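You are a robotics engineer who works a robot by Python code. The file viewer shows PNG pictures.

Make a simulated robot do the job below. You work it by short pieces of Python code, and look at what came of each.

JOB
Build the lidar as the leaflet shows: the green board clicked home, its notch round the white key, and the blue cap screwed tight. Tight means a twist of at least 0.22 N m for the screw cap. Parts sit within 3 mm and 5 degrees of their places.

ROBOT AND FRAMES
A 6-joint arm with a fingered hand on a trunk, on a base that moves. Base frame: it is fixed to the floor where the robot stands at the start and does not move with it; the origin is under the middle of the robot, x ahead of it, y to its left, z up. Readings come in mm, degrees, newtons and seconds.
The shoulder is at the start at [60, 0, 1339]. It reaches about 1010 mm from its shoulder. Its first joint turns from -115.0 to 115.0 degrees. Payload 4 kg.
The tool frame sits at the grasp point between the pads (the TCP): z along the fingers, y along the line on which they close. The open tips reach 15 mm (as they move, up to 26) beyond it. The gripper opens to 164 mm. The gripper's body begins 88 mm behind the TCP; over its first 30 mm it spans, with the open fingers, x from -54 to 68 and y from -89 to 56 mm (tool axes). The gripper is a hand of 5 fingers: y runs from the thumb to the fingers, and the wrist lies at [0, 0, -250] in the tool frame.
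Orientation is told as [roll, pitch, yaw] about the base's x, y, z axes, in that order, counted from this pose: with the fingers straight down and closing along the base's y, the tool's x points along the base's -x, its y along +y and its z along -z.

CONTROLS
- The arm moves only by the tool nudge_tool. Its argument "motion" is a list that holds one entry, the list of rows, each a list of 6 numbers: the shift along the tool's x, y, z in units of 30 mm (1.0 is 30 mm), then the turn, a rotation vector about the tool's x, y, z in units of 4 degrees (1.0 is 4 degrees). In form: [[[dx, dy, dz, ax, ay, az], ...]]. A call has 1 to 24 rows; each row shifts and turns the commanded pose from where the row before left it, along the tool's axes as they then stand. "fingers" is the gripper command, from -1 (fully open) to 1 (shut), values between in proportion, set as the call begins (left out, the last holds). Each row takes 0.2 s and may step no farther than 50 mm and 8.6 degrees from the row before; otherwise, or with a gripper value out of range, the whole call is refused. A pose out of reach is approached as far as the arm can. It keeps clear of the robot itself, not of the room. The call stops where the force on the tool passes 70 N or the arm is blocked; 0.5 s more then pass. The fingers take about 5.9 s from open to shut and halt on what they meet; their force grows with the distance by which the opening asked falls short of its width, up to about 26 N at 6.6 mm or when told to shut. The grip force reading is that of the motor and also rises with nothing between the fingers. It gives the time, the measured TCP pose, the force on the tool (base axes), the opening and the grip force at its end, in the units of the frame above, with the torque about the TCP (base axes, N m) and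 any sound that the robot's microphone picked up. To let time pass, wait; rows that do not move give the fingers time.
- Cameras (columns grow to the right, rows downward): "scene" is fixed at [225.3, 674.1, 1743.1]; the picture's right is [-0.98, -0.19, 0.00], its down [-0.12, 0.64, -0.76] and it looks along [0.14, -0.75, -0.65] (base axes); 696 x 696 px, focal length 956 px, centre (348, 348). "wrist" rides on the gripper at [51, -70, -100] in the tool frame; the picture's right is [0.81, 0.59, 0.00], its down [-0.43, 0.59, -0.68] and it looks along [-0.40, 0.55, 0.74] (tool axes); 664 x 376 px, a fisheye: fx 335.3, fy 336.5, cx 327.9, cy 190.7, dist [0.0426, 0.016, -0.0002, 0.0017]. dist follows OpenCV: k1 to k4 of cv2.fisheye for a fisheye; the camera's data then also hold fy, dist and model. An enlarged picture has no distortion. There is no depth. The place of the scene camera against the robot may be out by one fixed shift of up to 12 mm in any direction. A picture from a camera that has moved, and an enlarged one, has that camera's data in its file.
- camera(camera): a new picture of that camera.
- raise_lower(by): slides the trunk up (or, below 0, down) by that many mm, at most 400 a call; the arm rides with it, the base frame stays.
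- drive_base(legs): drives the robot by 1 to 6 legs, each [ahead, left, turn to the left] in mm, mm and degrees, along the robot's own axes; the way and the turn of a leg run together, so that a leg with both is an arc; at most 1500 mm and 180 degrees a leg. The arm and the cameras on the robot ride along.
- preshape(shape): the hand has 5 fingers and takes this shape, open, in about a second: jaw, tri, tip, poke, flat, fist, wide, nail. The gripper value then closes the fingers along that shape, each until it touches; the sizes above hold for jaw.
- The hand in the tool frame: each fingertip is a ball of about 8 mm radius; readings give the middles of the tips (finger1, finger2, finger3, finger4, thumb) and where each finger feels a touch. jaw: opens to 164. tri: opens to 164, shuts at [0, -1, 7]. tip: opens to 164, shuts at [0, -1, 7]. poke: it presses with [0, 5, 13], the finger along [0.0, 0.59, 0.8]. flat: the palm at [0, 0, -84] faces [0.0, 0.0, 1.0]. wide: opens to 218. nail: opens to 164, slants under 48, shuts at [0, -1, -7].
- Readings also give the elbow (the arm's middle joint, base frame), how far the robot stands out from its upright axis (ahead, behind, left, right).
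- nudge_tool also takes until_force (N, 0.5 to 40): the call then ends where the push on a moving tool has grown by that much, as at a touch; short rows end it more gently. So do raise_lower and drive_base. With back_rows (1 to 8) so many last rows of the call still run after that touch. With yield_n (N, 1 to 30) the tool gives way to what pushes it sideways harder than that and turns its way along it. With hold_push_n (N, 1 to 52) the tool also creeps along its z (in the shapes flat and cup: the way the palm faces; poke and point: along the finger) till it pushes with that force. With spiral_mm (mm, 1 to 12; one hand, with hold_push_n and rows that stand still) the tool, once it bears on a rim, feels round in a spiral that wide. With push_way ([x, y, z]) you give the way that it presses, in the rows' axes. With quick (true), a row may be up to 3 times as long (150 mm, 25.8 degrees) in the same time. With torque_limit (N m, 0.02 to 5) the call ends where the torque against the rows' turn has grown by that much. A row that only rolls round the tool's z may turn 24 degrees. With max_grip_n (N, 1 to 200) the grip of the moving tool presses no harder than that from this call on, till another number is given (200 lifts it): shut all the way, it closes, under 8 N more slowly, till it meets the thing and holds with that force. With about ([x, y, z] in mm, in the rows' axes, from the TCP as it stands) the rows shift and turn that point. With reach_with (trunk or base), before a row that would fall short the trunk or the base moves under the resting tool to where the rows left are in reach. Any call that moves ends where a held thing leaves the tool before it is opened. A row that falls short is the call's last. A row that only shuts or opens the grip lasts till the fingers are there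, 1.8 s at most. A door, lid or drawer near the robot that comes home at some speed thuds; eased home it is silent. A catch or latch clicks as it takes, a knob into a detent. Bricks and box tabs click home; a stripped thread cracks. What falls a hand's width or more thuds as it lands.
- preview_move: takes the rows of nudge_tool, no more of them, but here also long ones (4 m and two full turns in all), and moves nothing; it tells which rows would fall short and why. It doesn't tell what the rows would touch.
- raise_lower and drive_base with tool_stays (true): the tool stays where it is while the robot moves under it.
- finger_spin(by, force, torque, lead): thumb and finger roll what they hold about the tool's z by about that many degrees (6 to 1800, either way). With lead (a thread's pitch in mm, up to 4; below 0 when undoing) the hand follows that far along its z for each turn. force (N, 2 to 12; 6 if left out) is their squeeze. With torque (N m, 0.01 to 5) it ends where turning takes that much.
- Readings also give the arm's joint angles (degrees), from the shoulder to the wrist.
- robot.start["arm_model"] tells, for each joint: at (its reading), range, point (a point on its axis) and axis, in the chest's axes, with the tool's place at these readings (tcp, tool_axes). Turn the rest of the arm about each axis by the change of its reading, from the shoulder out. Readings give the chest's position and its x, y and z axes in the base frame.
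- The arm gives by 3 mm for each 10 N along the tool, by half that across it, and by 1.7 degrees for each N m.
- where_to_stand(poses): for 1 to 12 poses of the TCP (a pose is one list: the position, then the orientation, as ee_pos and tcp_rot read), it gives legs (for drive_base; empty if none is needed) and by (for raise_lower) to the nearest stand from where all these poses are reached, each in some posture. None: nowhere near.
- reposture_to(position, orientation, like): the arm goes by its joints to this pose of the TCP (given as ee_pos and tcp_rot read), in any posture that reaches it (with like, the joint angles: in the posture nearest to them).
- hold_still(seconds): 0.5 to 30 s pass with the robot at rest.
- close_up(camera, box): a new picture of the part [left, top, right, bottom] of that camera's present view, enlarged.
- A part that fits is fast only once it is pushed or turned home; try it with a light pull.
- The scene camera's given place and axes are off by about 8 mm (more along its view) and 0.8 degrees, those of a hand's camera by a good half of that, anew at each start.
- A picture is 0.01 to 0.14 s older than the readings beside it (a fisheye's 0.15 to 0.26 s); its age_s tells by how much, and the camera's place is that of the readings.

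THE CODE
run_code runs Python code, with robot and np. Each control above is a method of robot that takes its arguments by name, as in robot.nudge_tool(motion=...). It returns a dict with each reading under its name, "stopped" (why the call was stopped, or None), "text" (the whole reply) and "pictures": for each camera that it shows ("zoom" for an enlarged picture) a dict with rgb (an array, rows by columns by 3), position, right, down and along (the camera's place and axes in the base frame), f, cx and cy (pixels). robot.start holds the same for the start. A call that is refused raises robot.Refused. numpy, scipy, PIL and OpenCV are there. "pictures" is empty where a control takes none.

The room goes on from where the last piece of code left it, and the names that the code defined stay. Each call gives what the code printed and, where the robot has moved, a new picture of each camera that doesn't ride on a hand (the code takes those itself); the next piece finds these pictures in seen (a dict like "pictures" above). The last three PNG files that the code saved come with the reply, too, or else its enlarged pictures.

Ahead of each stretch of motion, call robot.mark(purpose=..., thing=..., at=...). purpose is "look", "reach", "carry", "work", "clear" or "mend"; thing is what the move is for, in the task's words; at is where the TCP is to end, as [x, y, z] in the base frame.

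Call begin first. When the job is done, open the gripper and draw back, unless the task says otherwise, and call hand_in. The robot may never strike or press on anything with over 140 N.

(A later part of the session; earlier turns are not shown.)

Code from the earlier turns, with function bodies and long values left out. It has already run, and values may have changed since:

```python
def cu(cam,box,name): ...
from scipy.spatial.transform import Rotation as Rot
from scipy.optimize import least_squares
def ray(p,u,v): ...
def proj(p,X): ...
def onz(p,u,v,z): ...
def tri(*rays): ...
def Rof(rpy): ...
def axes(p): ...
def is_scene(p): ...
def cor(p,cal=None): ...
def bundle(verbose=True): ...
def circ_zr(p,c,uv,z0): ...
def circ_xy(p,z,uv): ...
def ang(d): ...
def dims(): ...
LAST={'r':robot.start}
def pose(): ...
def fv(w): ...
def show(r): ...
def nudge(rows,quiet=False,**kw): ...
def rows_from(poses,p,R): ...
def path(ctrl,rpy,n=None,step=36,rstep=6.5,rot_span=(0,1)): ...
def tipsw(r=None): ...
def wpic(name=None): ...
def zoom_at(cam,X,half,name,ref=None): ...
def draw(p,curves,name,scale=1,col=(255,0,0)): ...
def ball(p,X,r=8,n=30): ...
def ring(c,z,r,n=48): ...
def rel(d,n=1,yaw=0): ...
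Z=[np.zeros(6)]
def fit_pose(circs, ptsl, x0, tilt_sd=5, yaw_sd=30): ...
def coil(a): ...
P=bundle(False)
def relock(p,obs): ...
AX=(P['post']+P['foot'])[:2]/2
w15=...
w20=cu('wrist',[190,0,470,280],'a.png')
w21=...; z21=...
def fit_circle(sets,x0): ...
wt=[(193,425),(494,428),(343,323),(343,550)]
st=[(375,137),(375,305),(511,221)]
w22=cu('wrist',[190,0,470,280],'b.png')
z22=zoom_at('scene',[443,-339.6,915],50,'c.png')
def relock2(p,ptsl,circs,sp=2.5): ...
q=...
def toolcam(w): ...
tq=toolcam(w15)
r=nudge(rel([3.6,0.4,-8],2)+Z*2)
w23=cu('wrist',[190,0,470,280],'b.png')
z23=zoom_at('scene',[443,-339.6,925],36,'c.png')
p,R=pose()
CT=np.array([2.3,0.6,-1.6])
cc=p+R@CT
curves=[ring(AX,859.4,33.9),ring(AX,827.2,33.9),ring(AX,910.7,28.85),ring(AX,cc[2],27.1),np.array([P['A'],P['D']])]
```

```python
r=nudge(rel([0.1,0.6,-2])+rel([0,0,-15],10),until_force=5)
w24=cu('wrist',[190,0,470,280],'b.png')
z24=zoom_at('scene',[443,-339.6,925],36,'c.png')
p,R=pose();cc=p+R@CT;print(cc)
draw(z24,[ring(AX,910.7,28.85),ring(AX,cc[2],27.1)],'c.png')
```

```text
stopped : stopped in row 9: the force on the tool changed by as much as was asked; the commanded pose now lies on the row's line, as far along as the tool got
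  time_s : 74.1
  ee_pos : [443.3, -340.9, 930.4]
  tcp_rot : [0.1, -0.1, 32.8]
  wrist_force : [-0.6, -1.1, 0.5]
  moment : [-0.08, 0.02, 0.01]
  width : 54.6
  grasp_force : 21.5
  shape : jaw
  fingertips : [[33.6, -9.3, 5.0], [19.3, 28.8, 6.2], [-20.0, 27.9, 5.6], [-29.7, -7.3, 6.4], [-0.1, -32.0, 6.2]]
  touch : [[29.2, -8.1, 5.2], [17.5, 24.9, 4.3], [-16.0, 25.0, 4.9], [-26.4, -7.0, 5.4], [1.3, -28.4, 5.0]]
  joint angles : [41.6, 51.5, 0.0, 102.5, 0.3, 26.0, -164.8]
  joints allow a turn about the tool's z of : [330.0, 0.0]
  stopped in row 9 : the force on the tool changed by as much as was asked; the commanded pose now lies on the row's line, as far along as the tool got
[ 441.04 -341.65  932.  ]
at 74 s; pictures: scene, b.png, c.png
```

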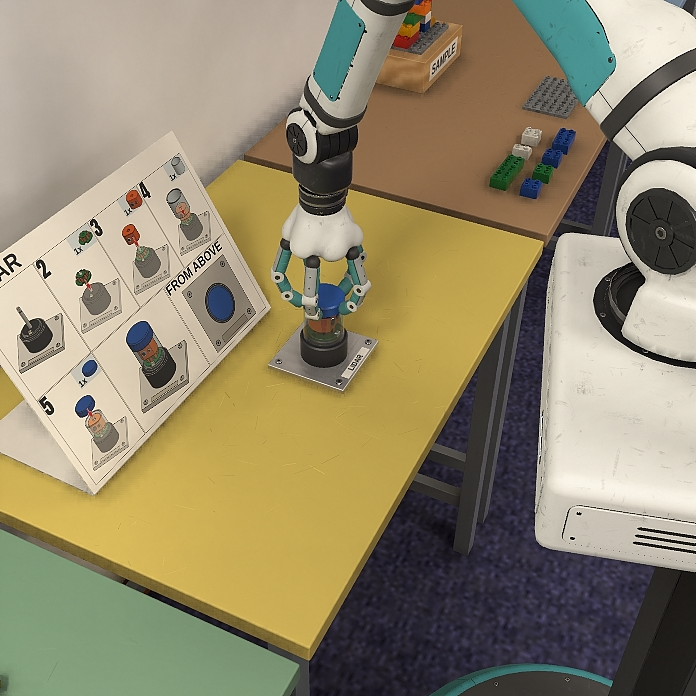

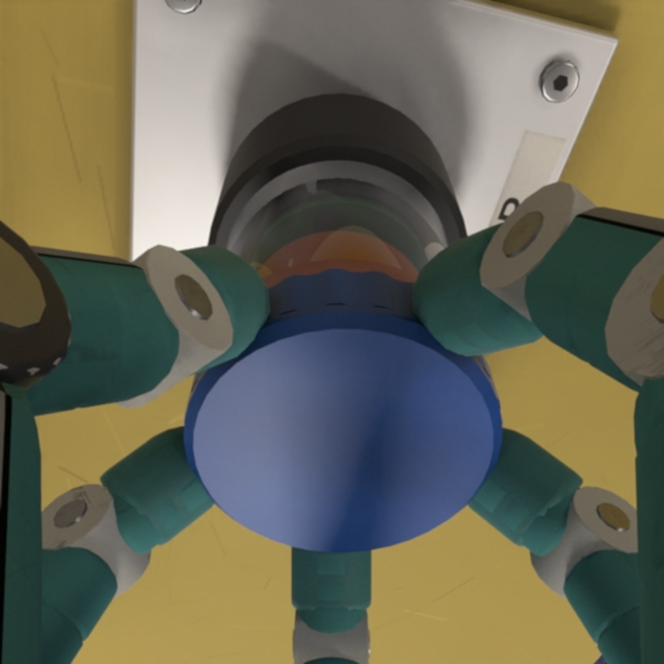

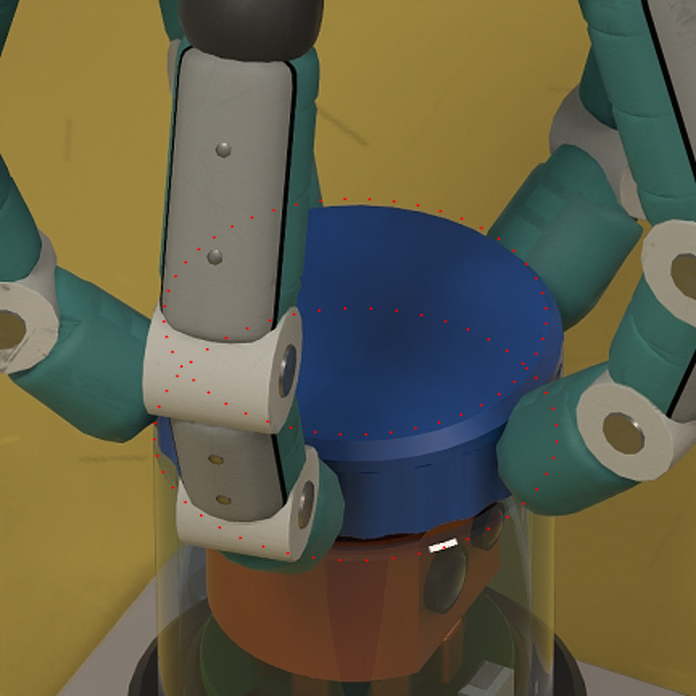

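```python
robot.mark(purpose='work',thing='blue cap',at=[443,-340.3,926])
def turn(deg,n): return [np.array([0,0,0,0,0,deg/n/4.])]*n
r=nudge(turn(5,1)+turn(175,14),hold_push_n=5,torque_limit=0.15,about=[2.1,0.8,0])
z25=zoom_at('scene',[443,-339.6,925],36,'c.png')
p,R=pose();cc=p+R@CT;print(cc)
draw(z25,[ring(AX,910.7,28.85),ring(AX,930.8,27.1)],'c.png')
w25=cu('wrist',[190,0,470,280],'b.png')
```

```text
time_s : 77.5
  ee_pos : [439.6, -339.3, 929.7]
  tcp_rot : [-0.1, 0.0, -147.3]
  wrist_force : [-1.1, 2.3, 2.9]
  moment : [-0.05, -0.06, 0.03]
  width : 54.6
  grasp_force : 21.8
  shape : jaw
  fingertips : [[33.6, -9.3, 5.0], [19.3, 28.8, 6.2], [-20.0, 27.9, 5.6], [-29.7, -7.3, 6.4], [-0.1, -32.0, 6.2]]
  touch : [[29.0, -8.6, 5.2], [17.6, 25.3, 4.6], [-15.7, 24.6, 4.7], [-26.2, -7.1, 4.9], [1.5, -28.2, 4.8]]
  joint angles : [41.9, 51.4, 0.0, 103.1, 0.2, 25.6, 15.2]
  joints allow a turn about the tool's z of : [150.0, -180.0]
[ 441.86 -338.56  931.3 ]
at 78 s; pictures: scene, c.png, b.png
```

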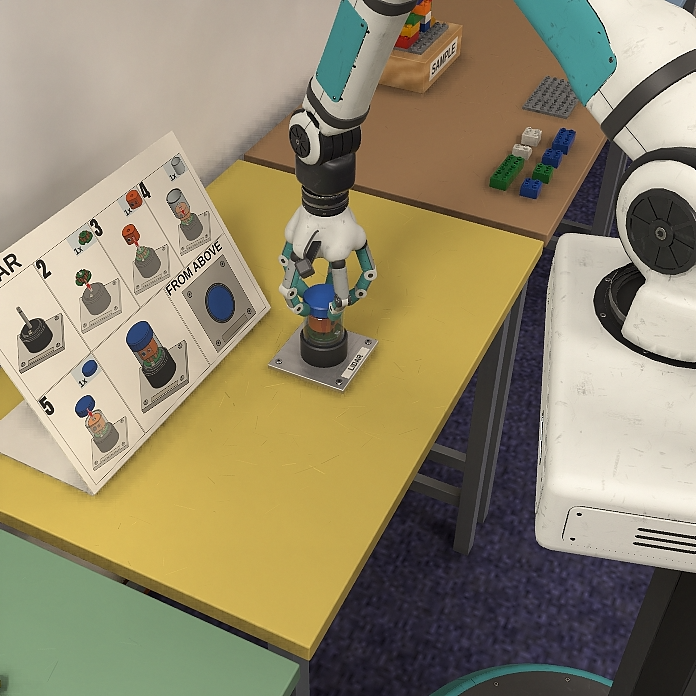

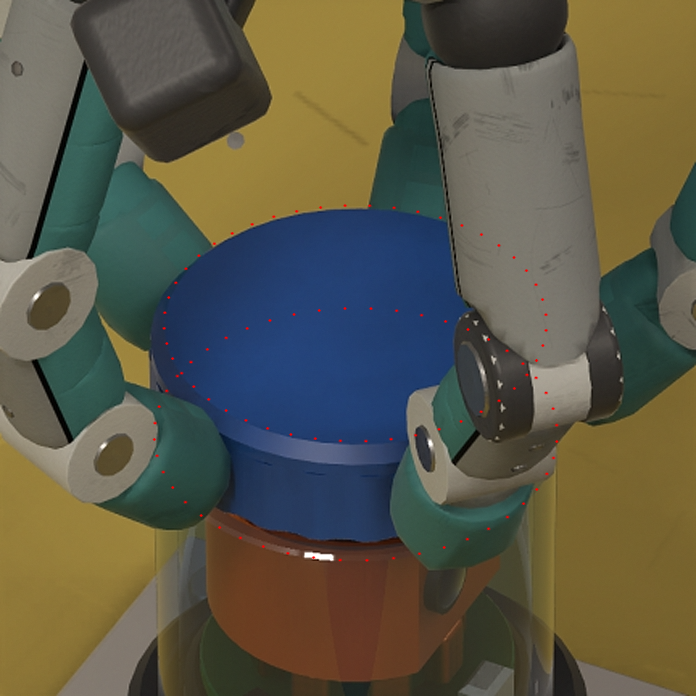

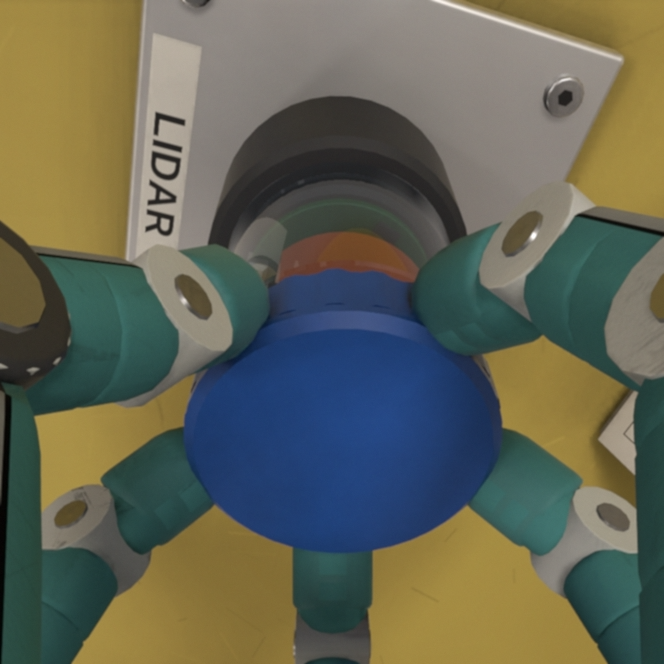

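```python
r=nudge(turn(150,13),hold_push_n=5,torque_limit=0.15,about=[2.1,0.8,0])
z26=zoom_at('scene',[443,-339.6,925],36,'c.png')
p,R=pose();cc=p+R@CT;print(cc)
draw(z26,[ring(AX,910.7,28.85),ring(AX,930.8,27.1)],'c.png')
w26=cu('wrist',[190,0,470,280],'b.png')
```

```text
time_s : 80.5
  ee_pos : [444.2, -340.2, 929.8]
  tcp_rot : [0.1, -0.1, 62.9]
  wrist_force : [0.3, -1.3, 2.6]
  moment : [0.02, 0.04, -0.01]
  width : 54.2
  grasp_force : 22.0
  shape : jaw
  fingertips : [[33.6, -9.3, 5.0], [19.3, 28.8, 6.2], [-20.0, 27.9, 5.6], [-29.7, -7.3, 6.4], [0.7, -31.5, 5.0]]
  touch : [[28.5, -8.1, 5.2], [17.1, 26.5, 4.6], [-15.5, 24.4, 6.0], [-25.9, -7.5, 5.5], [1.6, -26.7, 5.5]]
  joint angles : [41.5, 51.7, 0.0, 102.4, 0.0, 26.1, 165.6]
  joints allow a turn about the tool's z of : [0.0, -330.0]
[ 442.62 -341.98  931.4 ]
at 81 s; pictures: scene, c.png, b.png
```

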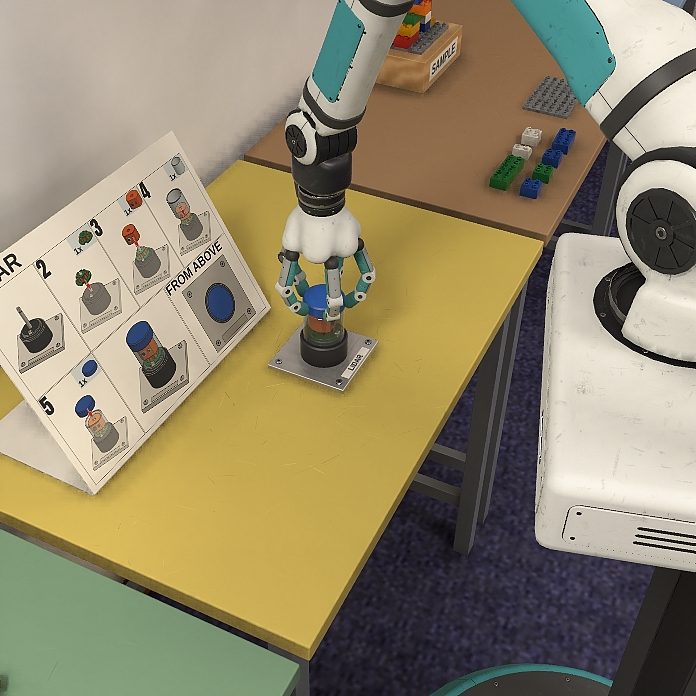

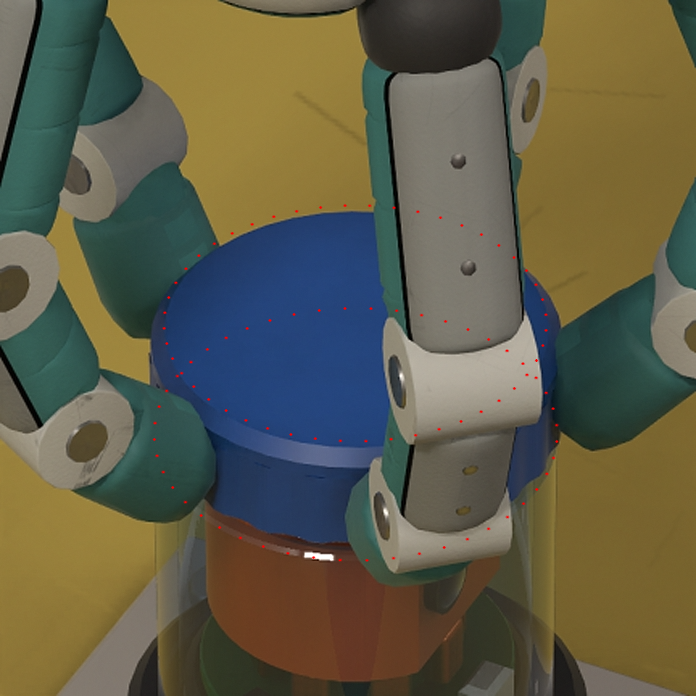

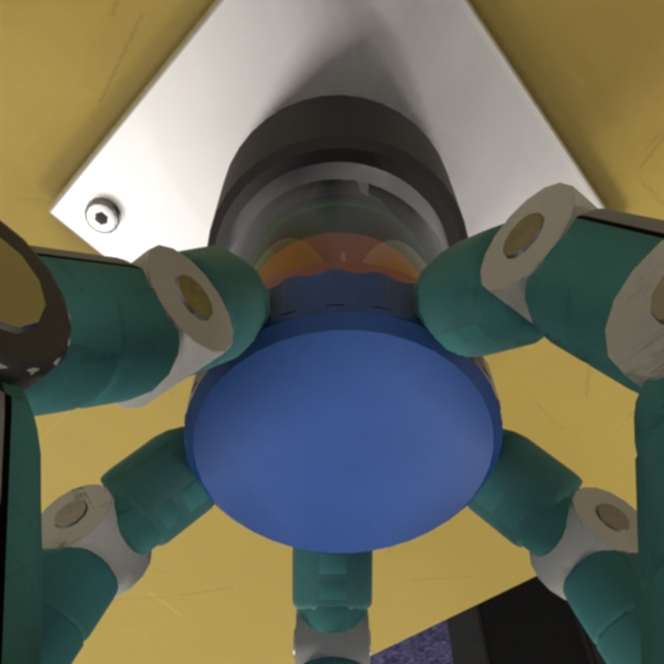

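```python
def brief(r): print({k:r.get(k) for k in('time_s','ee_pos','tcp_rot','wrist_force','moment','width','grasp_force','heard','stopped')},r['joint angles'][-1])
def tipc(r):
    ft=np.array(r['fingertips'])[:,:2];return least_squares(lambda x:np.linalg.norm(ft-x[:2],axis=1)-x[2],[0,0,33]).x
def regrip(off):
    back=LAST['r']['joint angles'][-1]+164.5
    first=[np.array([off[0]/30/3,off[1]/30/3,-1.0/30/3,0,0,0])]*3
    n=int(np.ceil((back-24)/23.5))
    r=nudge(first+turn(-12,1)+turn(-(back-24),n)+turn(-12,1),fingers=fv(70),quiet=True);brief(r)
    r=nudge(Z,fingers=1,max_grip_n=22,quiet=True);brief(r);print(tipc(r),r['touch'])
    return r
r=regrip([2.1,0.8])
z27=zoom_at('scene',[443,-339.6,925],36,'c.png')
draw(z27,[ring(AX,910.7,28.85),ring(AX,930.8,27.1)],'c.png')
w27=cu('wrist',[190,0,470,280],'b.png')
```

```text
{'time_s': 85.8, 'ee_pos': [443.4, -340.7, 928.7], 'tcp_rot': [0.1, -0.4, 33.0], 'wrist_force': [0.1, -0.1, 0.4], 'moment': [0.02, 0.0, -0.03], 'width': 70.1, 'grasp_force': 0.1, 'heard': None, 'stopped': None} -165.5
{'time_s': 87.7, 'ee_pos': [442.5, -339.8, 928.5], 'tcp_rot': [0.2, -0.2, 32.9], 'wrist_force': [0.9, 0.3, 0.2], 'moment': [0.0, 0.02, 0.01], 'width': 51.7, 'grasp_force': 22.7, 'heard': None, 'stopped': None} -165.2
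[ 0.41  0.12 33.26] [[27.8, -8.7, 5.9], [16.8, 24.5, 5.9], [-17.2, 23.5, 7.0], [-26.3, -9.3, 6.6], [0.7, -28.1, 5.2]]
at 88 s; pictures: scene, c.png, b.png
```

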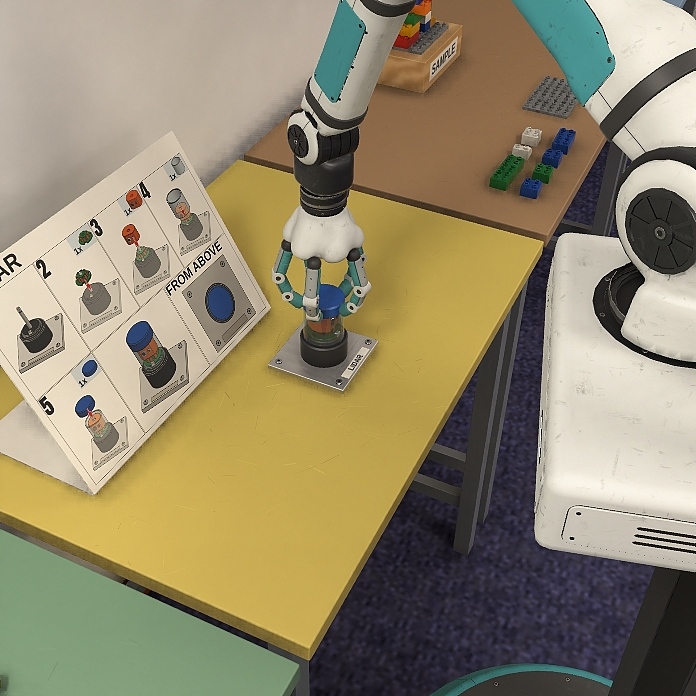

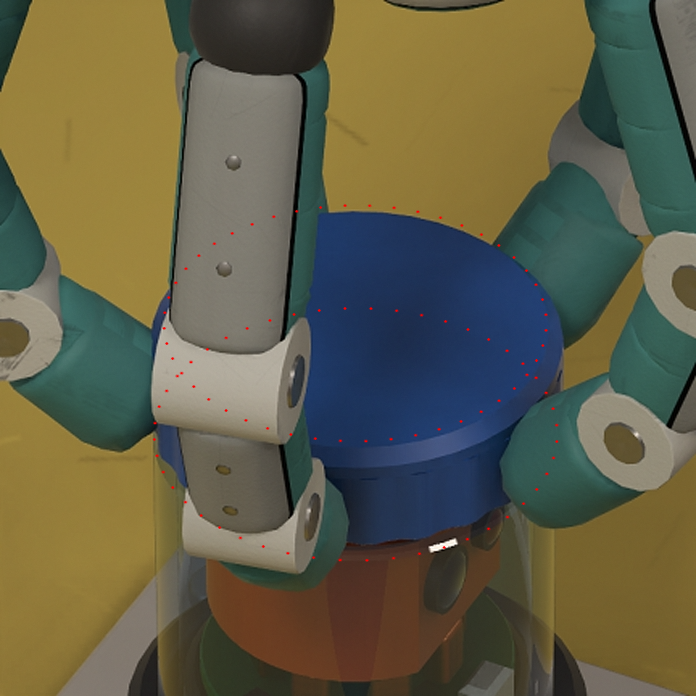

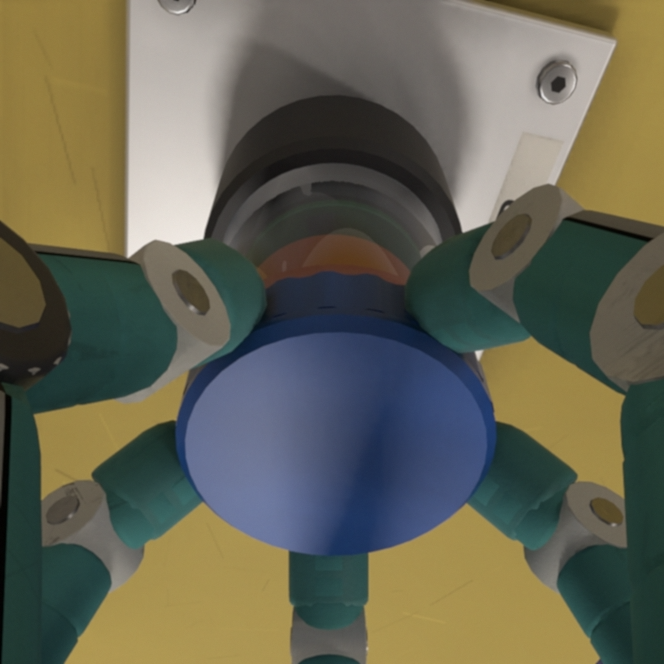

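```python
def stroke(off):
    r=nudge(turn(8,1)+turn(322,23),hold_push_n=3,torque_limit=0.14,about=[off[0],off[1],0],max_grip_n=9,quiet=True);brief(r)
    z=zoom_at('scene',[443,-339.6,925],36,'c.png')
    draw(z,[ring(AX,910.7,28.85),ring(AX,930.8,27.1)],'c.png')
    w=cu('wrist',[190,0,470,280],'b.png')
    return r,z,w
r,z28,w28=stroke([0.6,0.2])
```

```text
{'time_s': 93.0, 'ee_pos': [443.5, -340.1, 926.7], 'tcp_rot': [0.3, -0.3, 62.6], 'wrist_force': [1.5, 1.6, 2.3], 'moment': [0.01, -0.01, 0.01], 'width': 54.1, 'grasp_force': 9.4, 'heard': None, 'stopped': None} 165.1
at 93 s; pictures: scene, c.png, b.png
```

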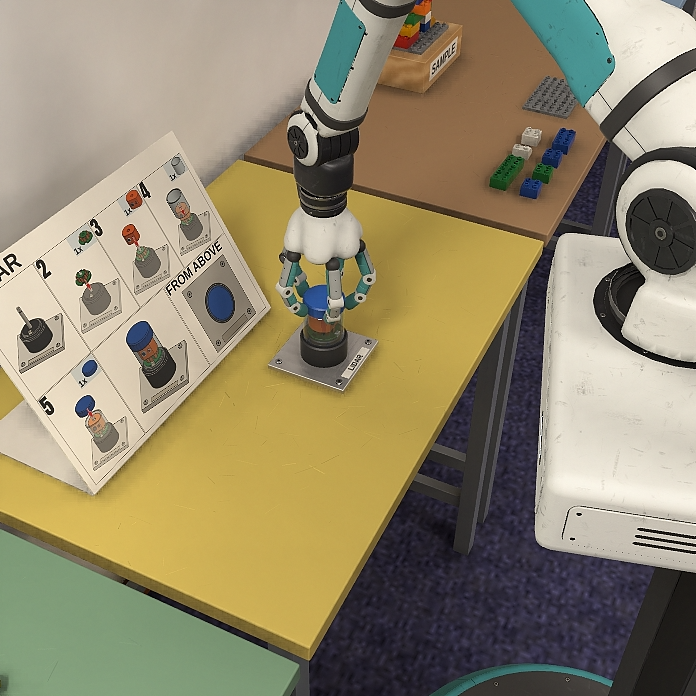

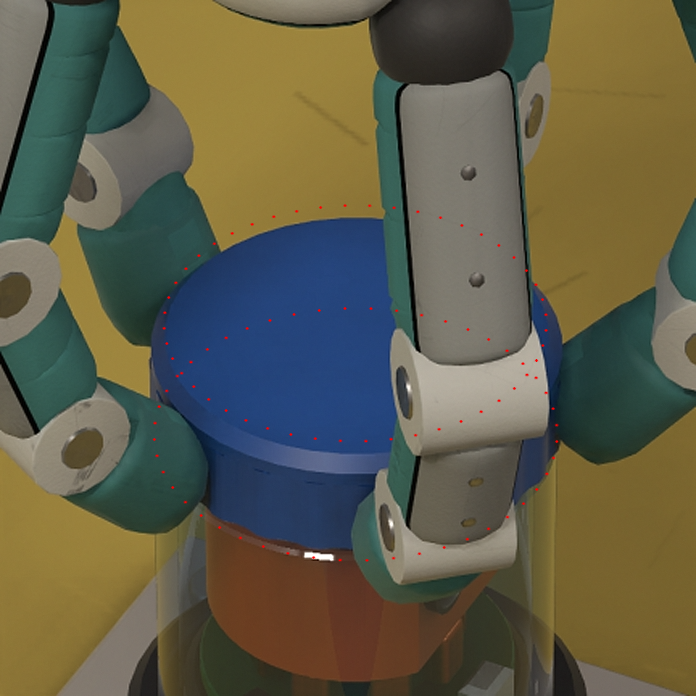

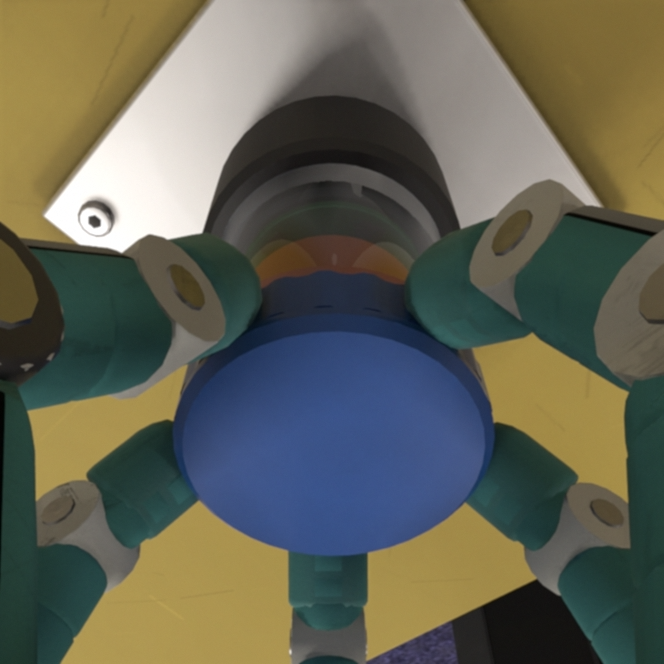

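```python
def regrip(off,g=9):
    back=LAST['r']['joint angles'][-1]+164.5
    first=[np.array([off[0]/30/2,off[1]/30/2,-1.2/30/2,0,0,0])]*2
    n=int(np.ceil((back-20)/23.5))
    r=nudge(first+turn(-8,1)+turn(-(back-20),n)+turn(-12,1),fingers=fv(67),quiet=True);brief(r)
    r=nudge(Z,fingers=1,max_grip_n=g,quiet=True);brief(r);print(tipc(r),r['touch'])
    return r
r=regrip([0,0])
assert r['stopped'] is None and 50<r['width']<60
r,z29,w29=stroke(tipc(r)[:2])
```

```text
{'time_s': 98.1, 'ee_pos': [443.9, -340.4, 926.9], 'tcp_rot': [-0.1, -0.2, 32.7], 'wrist_force': [-0.4, -1.0, 0.7], 'moment': [0.02, -0.02, 0.01], 'width': 67.2, 'grasp_force': 0.1, 'heard': None, 'stopped': None} -164.8
{'time_s': 99.5, 'ee_pos': [443.5, -340.0, 926.4], 'tcp_rot': [0.1, -0.1, 32.7], 'wrist_force': [-0.1, 1.8, -0.1], 'moment': [0.04, 0.01, -0.01], 'width': 53.4, 'grasp_force': 8.7, 'heard': None, 'stopped': None} -164.7
[ 0.64  0.17 34.3 ] [[27.9, -9.4, 6.3], [16.2, 23.0, 6.6], [-16.1, 24.0, 7.3], [-27.0, -9.7, 6.7], [0.6, -29.5, 6.2]]
{'time_s': 104.8, 'ee_pos': [441.6, -339.3, 924.0], 'tcp_rot': [0.0, -0.2, 62.0], 'wrist_force': [1.2, -0.8, 2.5], 'moment': [-0.03, 0.02, 0.06], 'width': 53.4, 'grasp_force': 9.0, 'heard': None, 'stopped': None} 165.9
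at 105 s; pictures: scene, c.png, b.png
```

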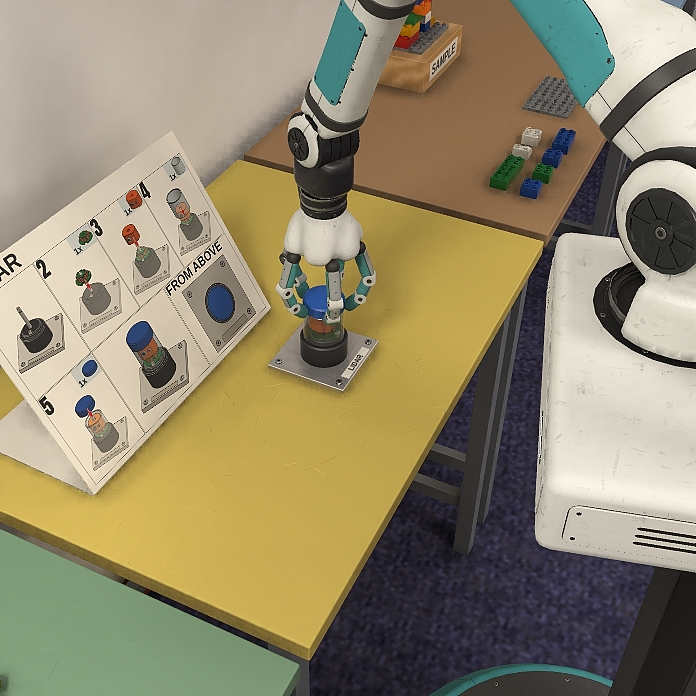

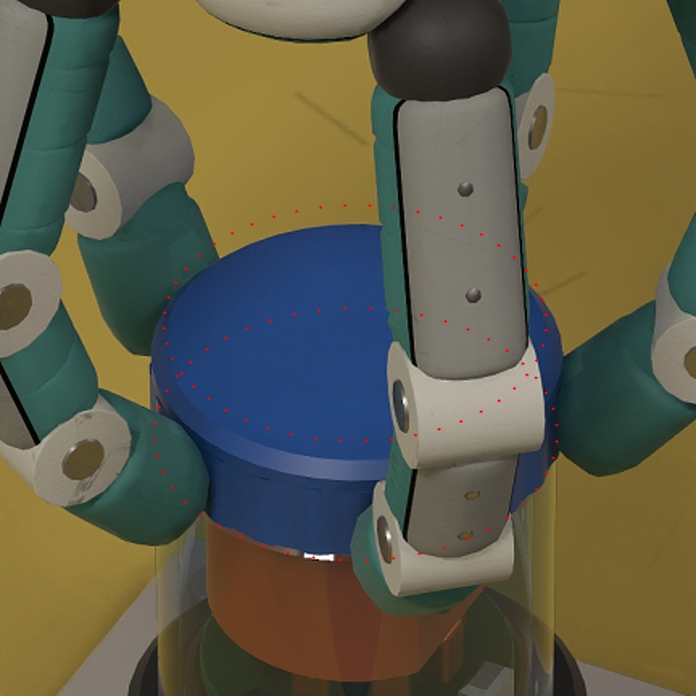

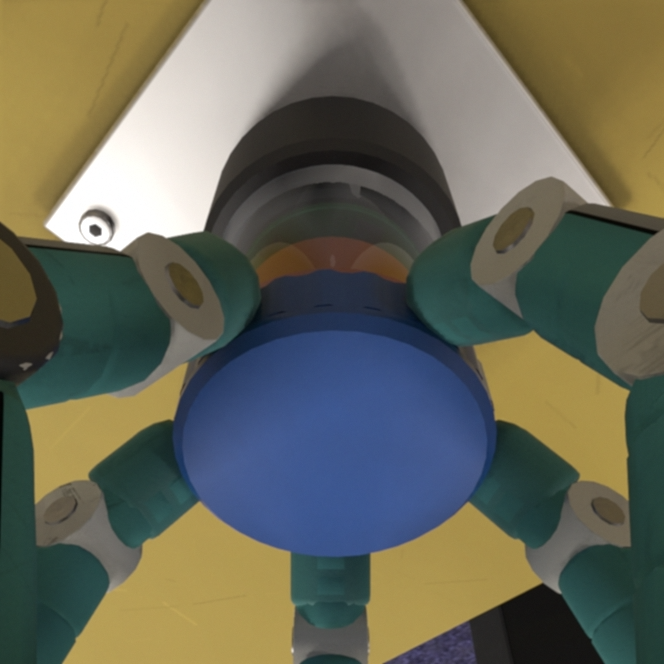

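```python
r=regrip([0.2,0],g=10)
assert r['stopped'] is None and 50<r['width']<60
off=tipc(r)[:2]
r=nudge(turn(216,24),hold_push_n=3,torque_limit=0.14,about=[off[0],off[1],0],quiet=True);brief(r)
if r['stopped'] is None and abs(r['moment'][2])<0.1:
    r=nudge(turn(114,14),hold_push_n=3,torque_limit=0.14,about=[off[0],off[1],0],quiet=True);brief(r)
z30=zoom_at('scene',[443,-339.6,925],36,'c.png')
draw(z30,[ring(AX,910.7,28.85),ring(AX,930.8,27.1)],'c.png')
w30=cu('wrist',[190,0,470,280],'b.png')
```

```text
{'time_s': 109.7, 'ee_pos': [442.5, -340.5, 925.2], 'tcp_rot': [0.1, -0.2, 32.9], 'wrist_force': [0.4, 0.2, 0.7], 'moment': [0.02, 0.01, 0.0], 'width': 66.2, 'grasp_force': 0.0, 'heard': None, 'stopped': None} -165.2
{'time_s': 111.1, 'ee_pos': [443.3, -340.0, 924.3], 'tcp_rot': [0.1, -0.1, 33.0], 'wrist_force': [0.3, 0.2, -0.6], 'moment': [-0.07, -0.01, 0.03], 'width': 53.3, 'grasp_force': 10.0, 'heard': None, 'stopped': None} -165.1
[ 0.28 -0.46 34.43] [[28.1, -9.1, 6.4], [16.1, 22.8, 5.9], [-17.6, 23.0, 7.4], [-26.6, -7.3, 6.5], [1.1, -30.2, 7.0]]
{'time_s': 114.4, 'ee_pos': [444.8, -339.7, 924.4], 'tcp_rot': [0.0, 0.2, -81.9], 'wrist_force': [2.9, 0.4, 0.2], 'moment': [0.01, 0.02, -0.12], 'width': 53.4, 'grasp_force': 10.1, 'heard': None, 'stopped': 'stopped in row 15: the torque grew by the amount asked; the commanded pose is now the measured one'} -49.9
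at 114 s; pictures: scene, c.png, b.png
```

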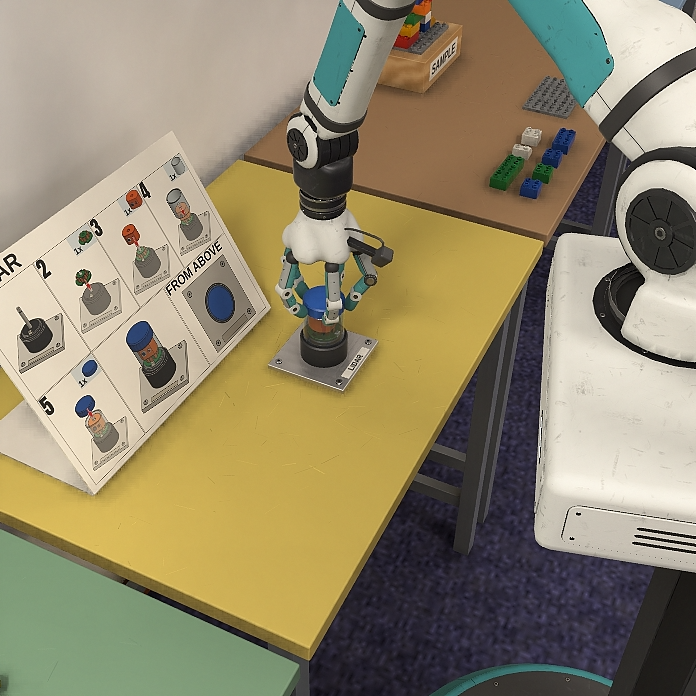

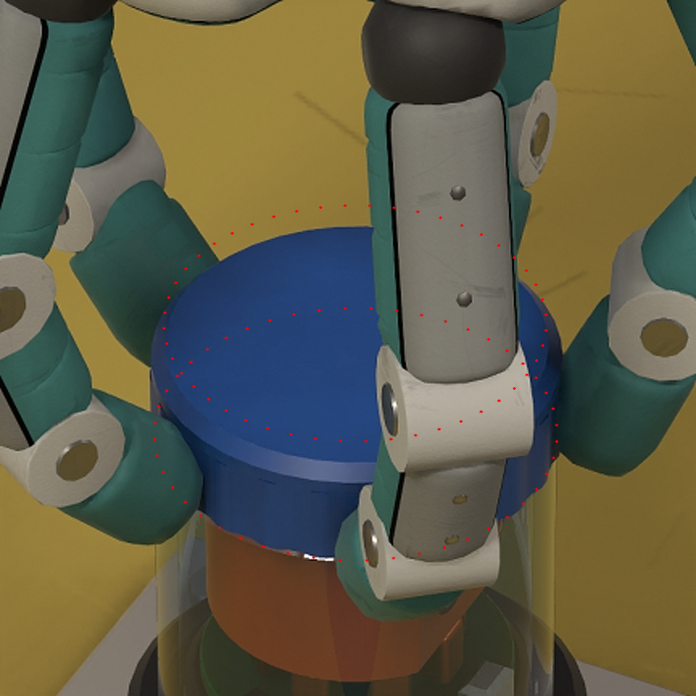

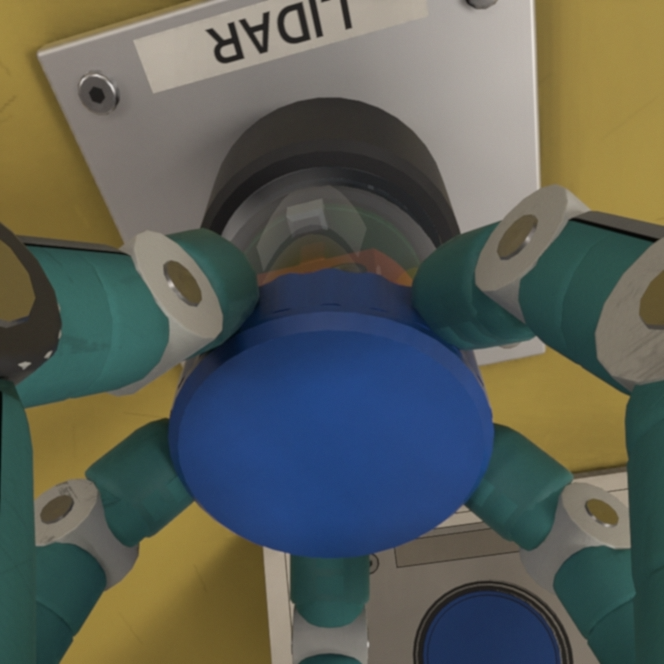

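```python
r=nudge(turn(8,5)+Z*2,max_grip_n=20,torque_limit=0.46,about=[off[0],off[1],0],quiet=True);brief(r)
w31=cu('wrist',[190,0,470,280],'b.png')
```

```text
{'time_s': 116.8, 'ee_pos': [443.7, -341.2, 925.1], 'tcp_rot': [0.1, 0.0, -88.7], 'wrist_force': [1.4, -1.4, -0.7], 'moment': [0.1, 0.01, 0.47], 'width': 53.5, 'grasp_force': 20.1, 'heard': None, 'stopped': None} -42.9
at 117 s; pictures: scene, b.png
```

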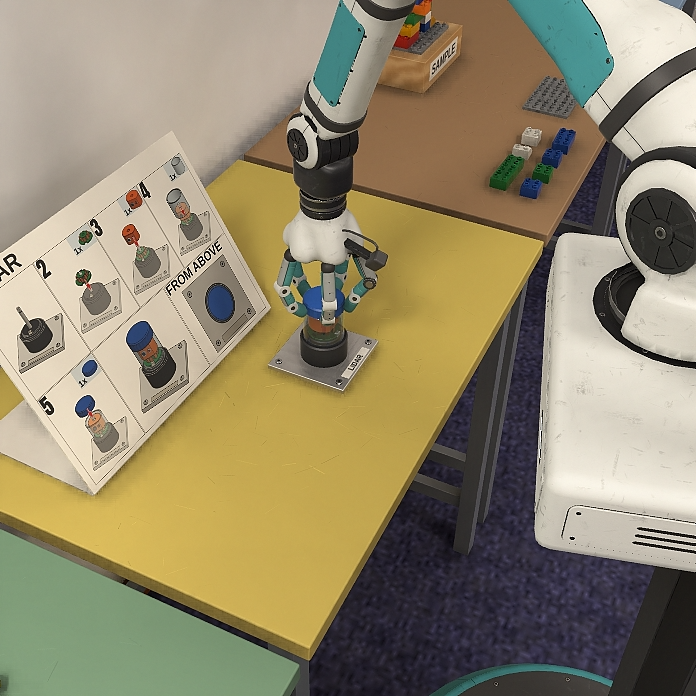

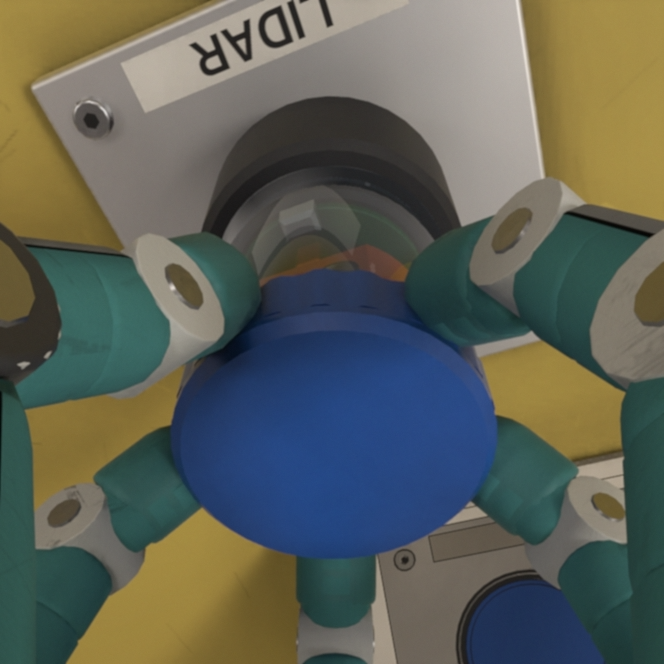

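```python
robot.mark(purpose='clear',thing='blue cap',at=[370,-380,1060])
p,R=pose()
r=nudge(rel([0,0,0.3],3)+path([[p[0],p[1],1030],[370,-380,1060]],None,n=8),fingers=fv(100),quiet=True);brief(r)
zf=zoom_at('scene',[443,-339.6,885],45,'a.png')
draw(zf,[ring(AX,926.9,27.1),ring(AX,861.5,28.85)],'b.png')
_=cu('scene',[110,310,200,400],'c.png')
```

```text
{'time_s': 121.7, 'ee_pos': [367.9, -379.2, 1058.0], 'tcp_rot': [0.0, -0.1, -89.6], 'wrist_force': [0.2, 0.6, 0.0], 'moment': [-0.03, -0.02, 0.04], 'width': 99.6, 'grasp_force': 0.0, 'heard': None, 'stopped': None} -51.2
at 122 s; pictures: scene, a.png, b.png, c.png
```

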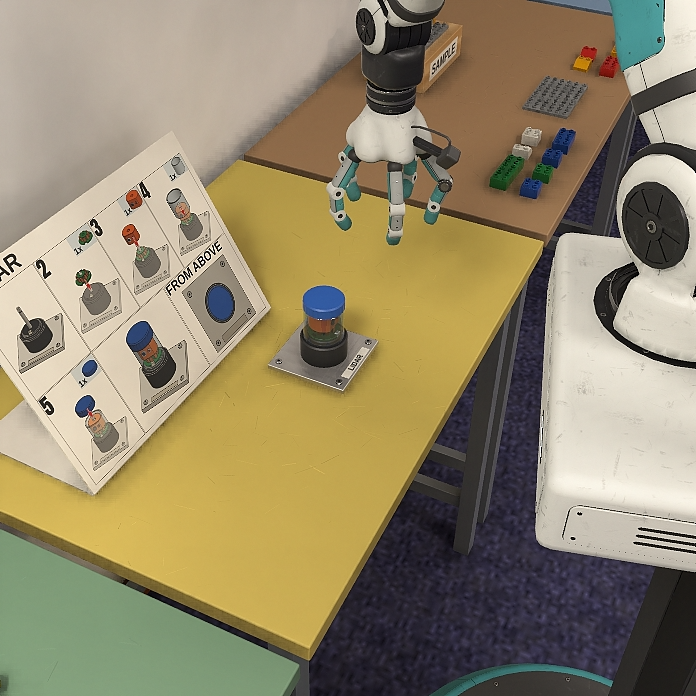

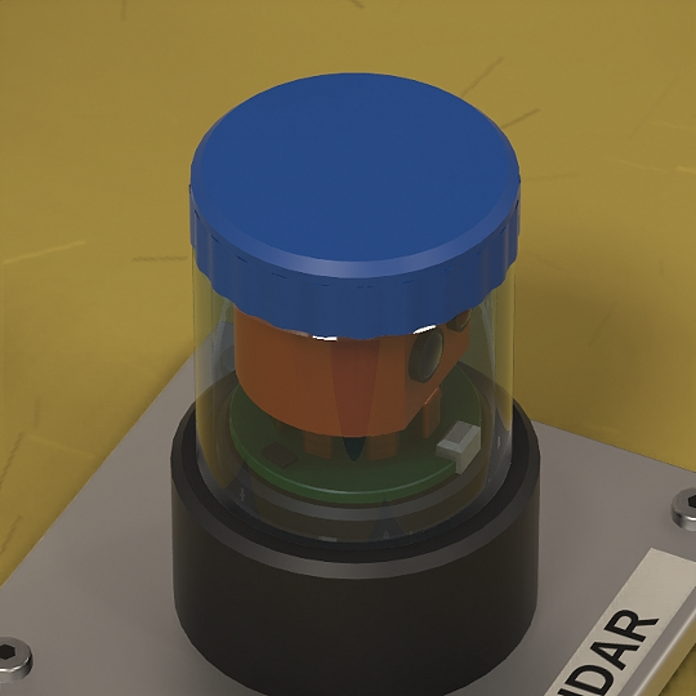

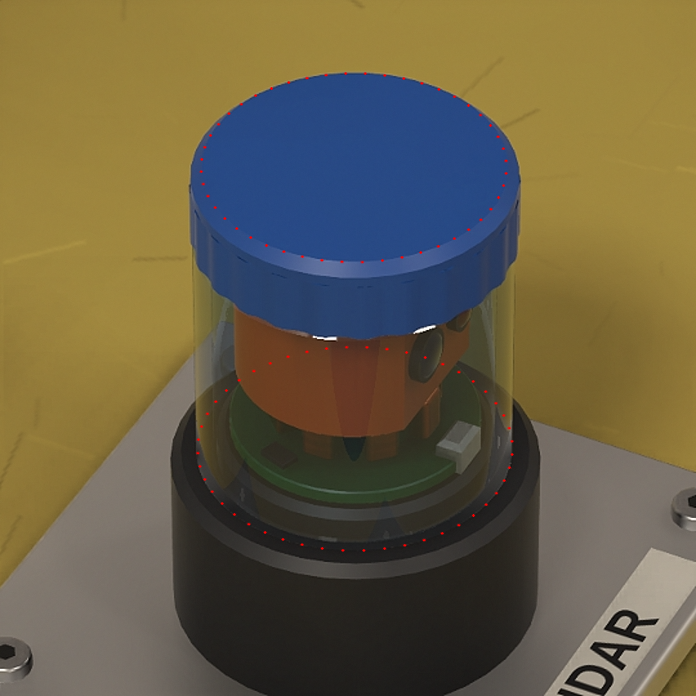

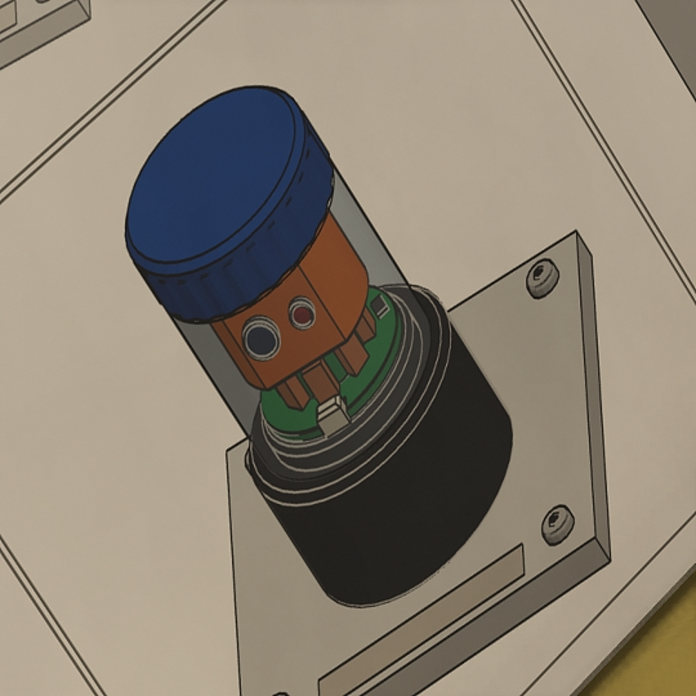

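Request:
hand_in()

```text
Handed in.
```

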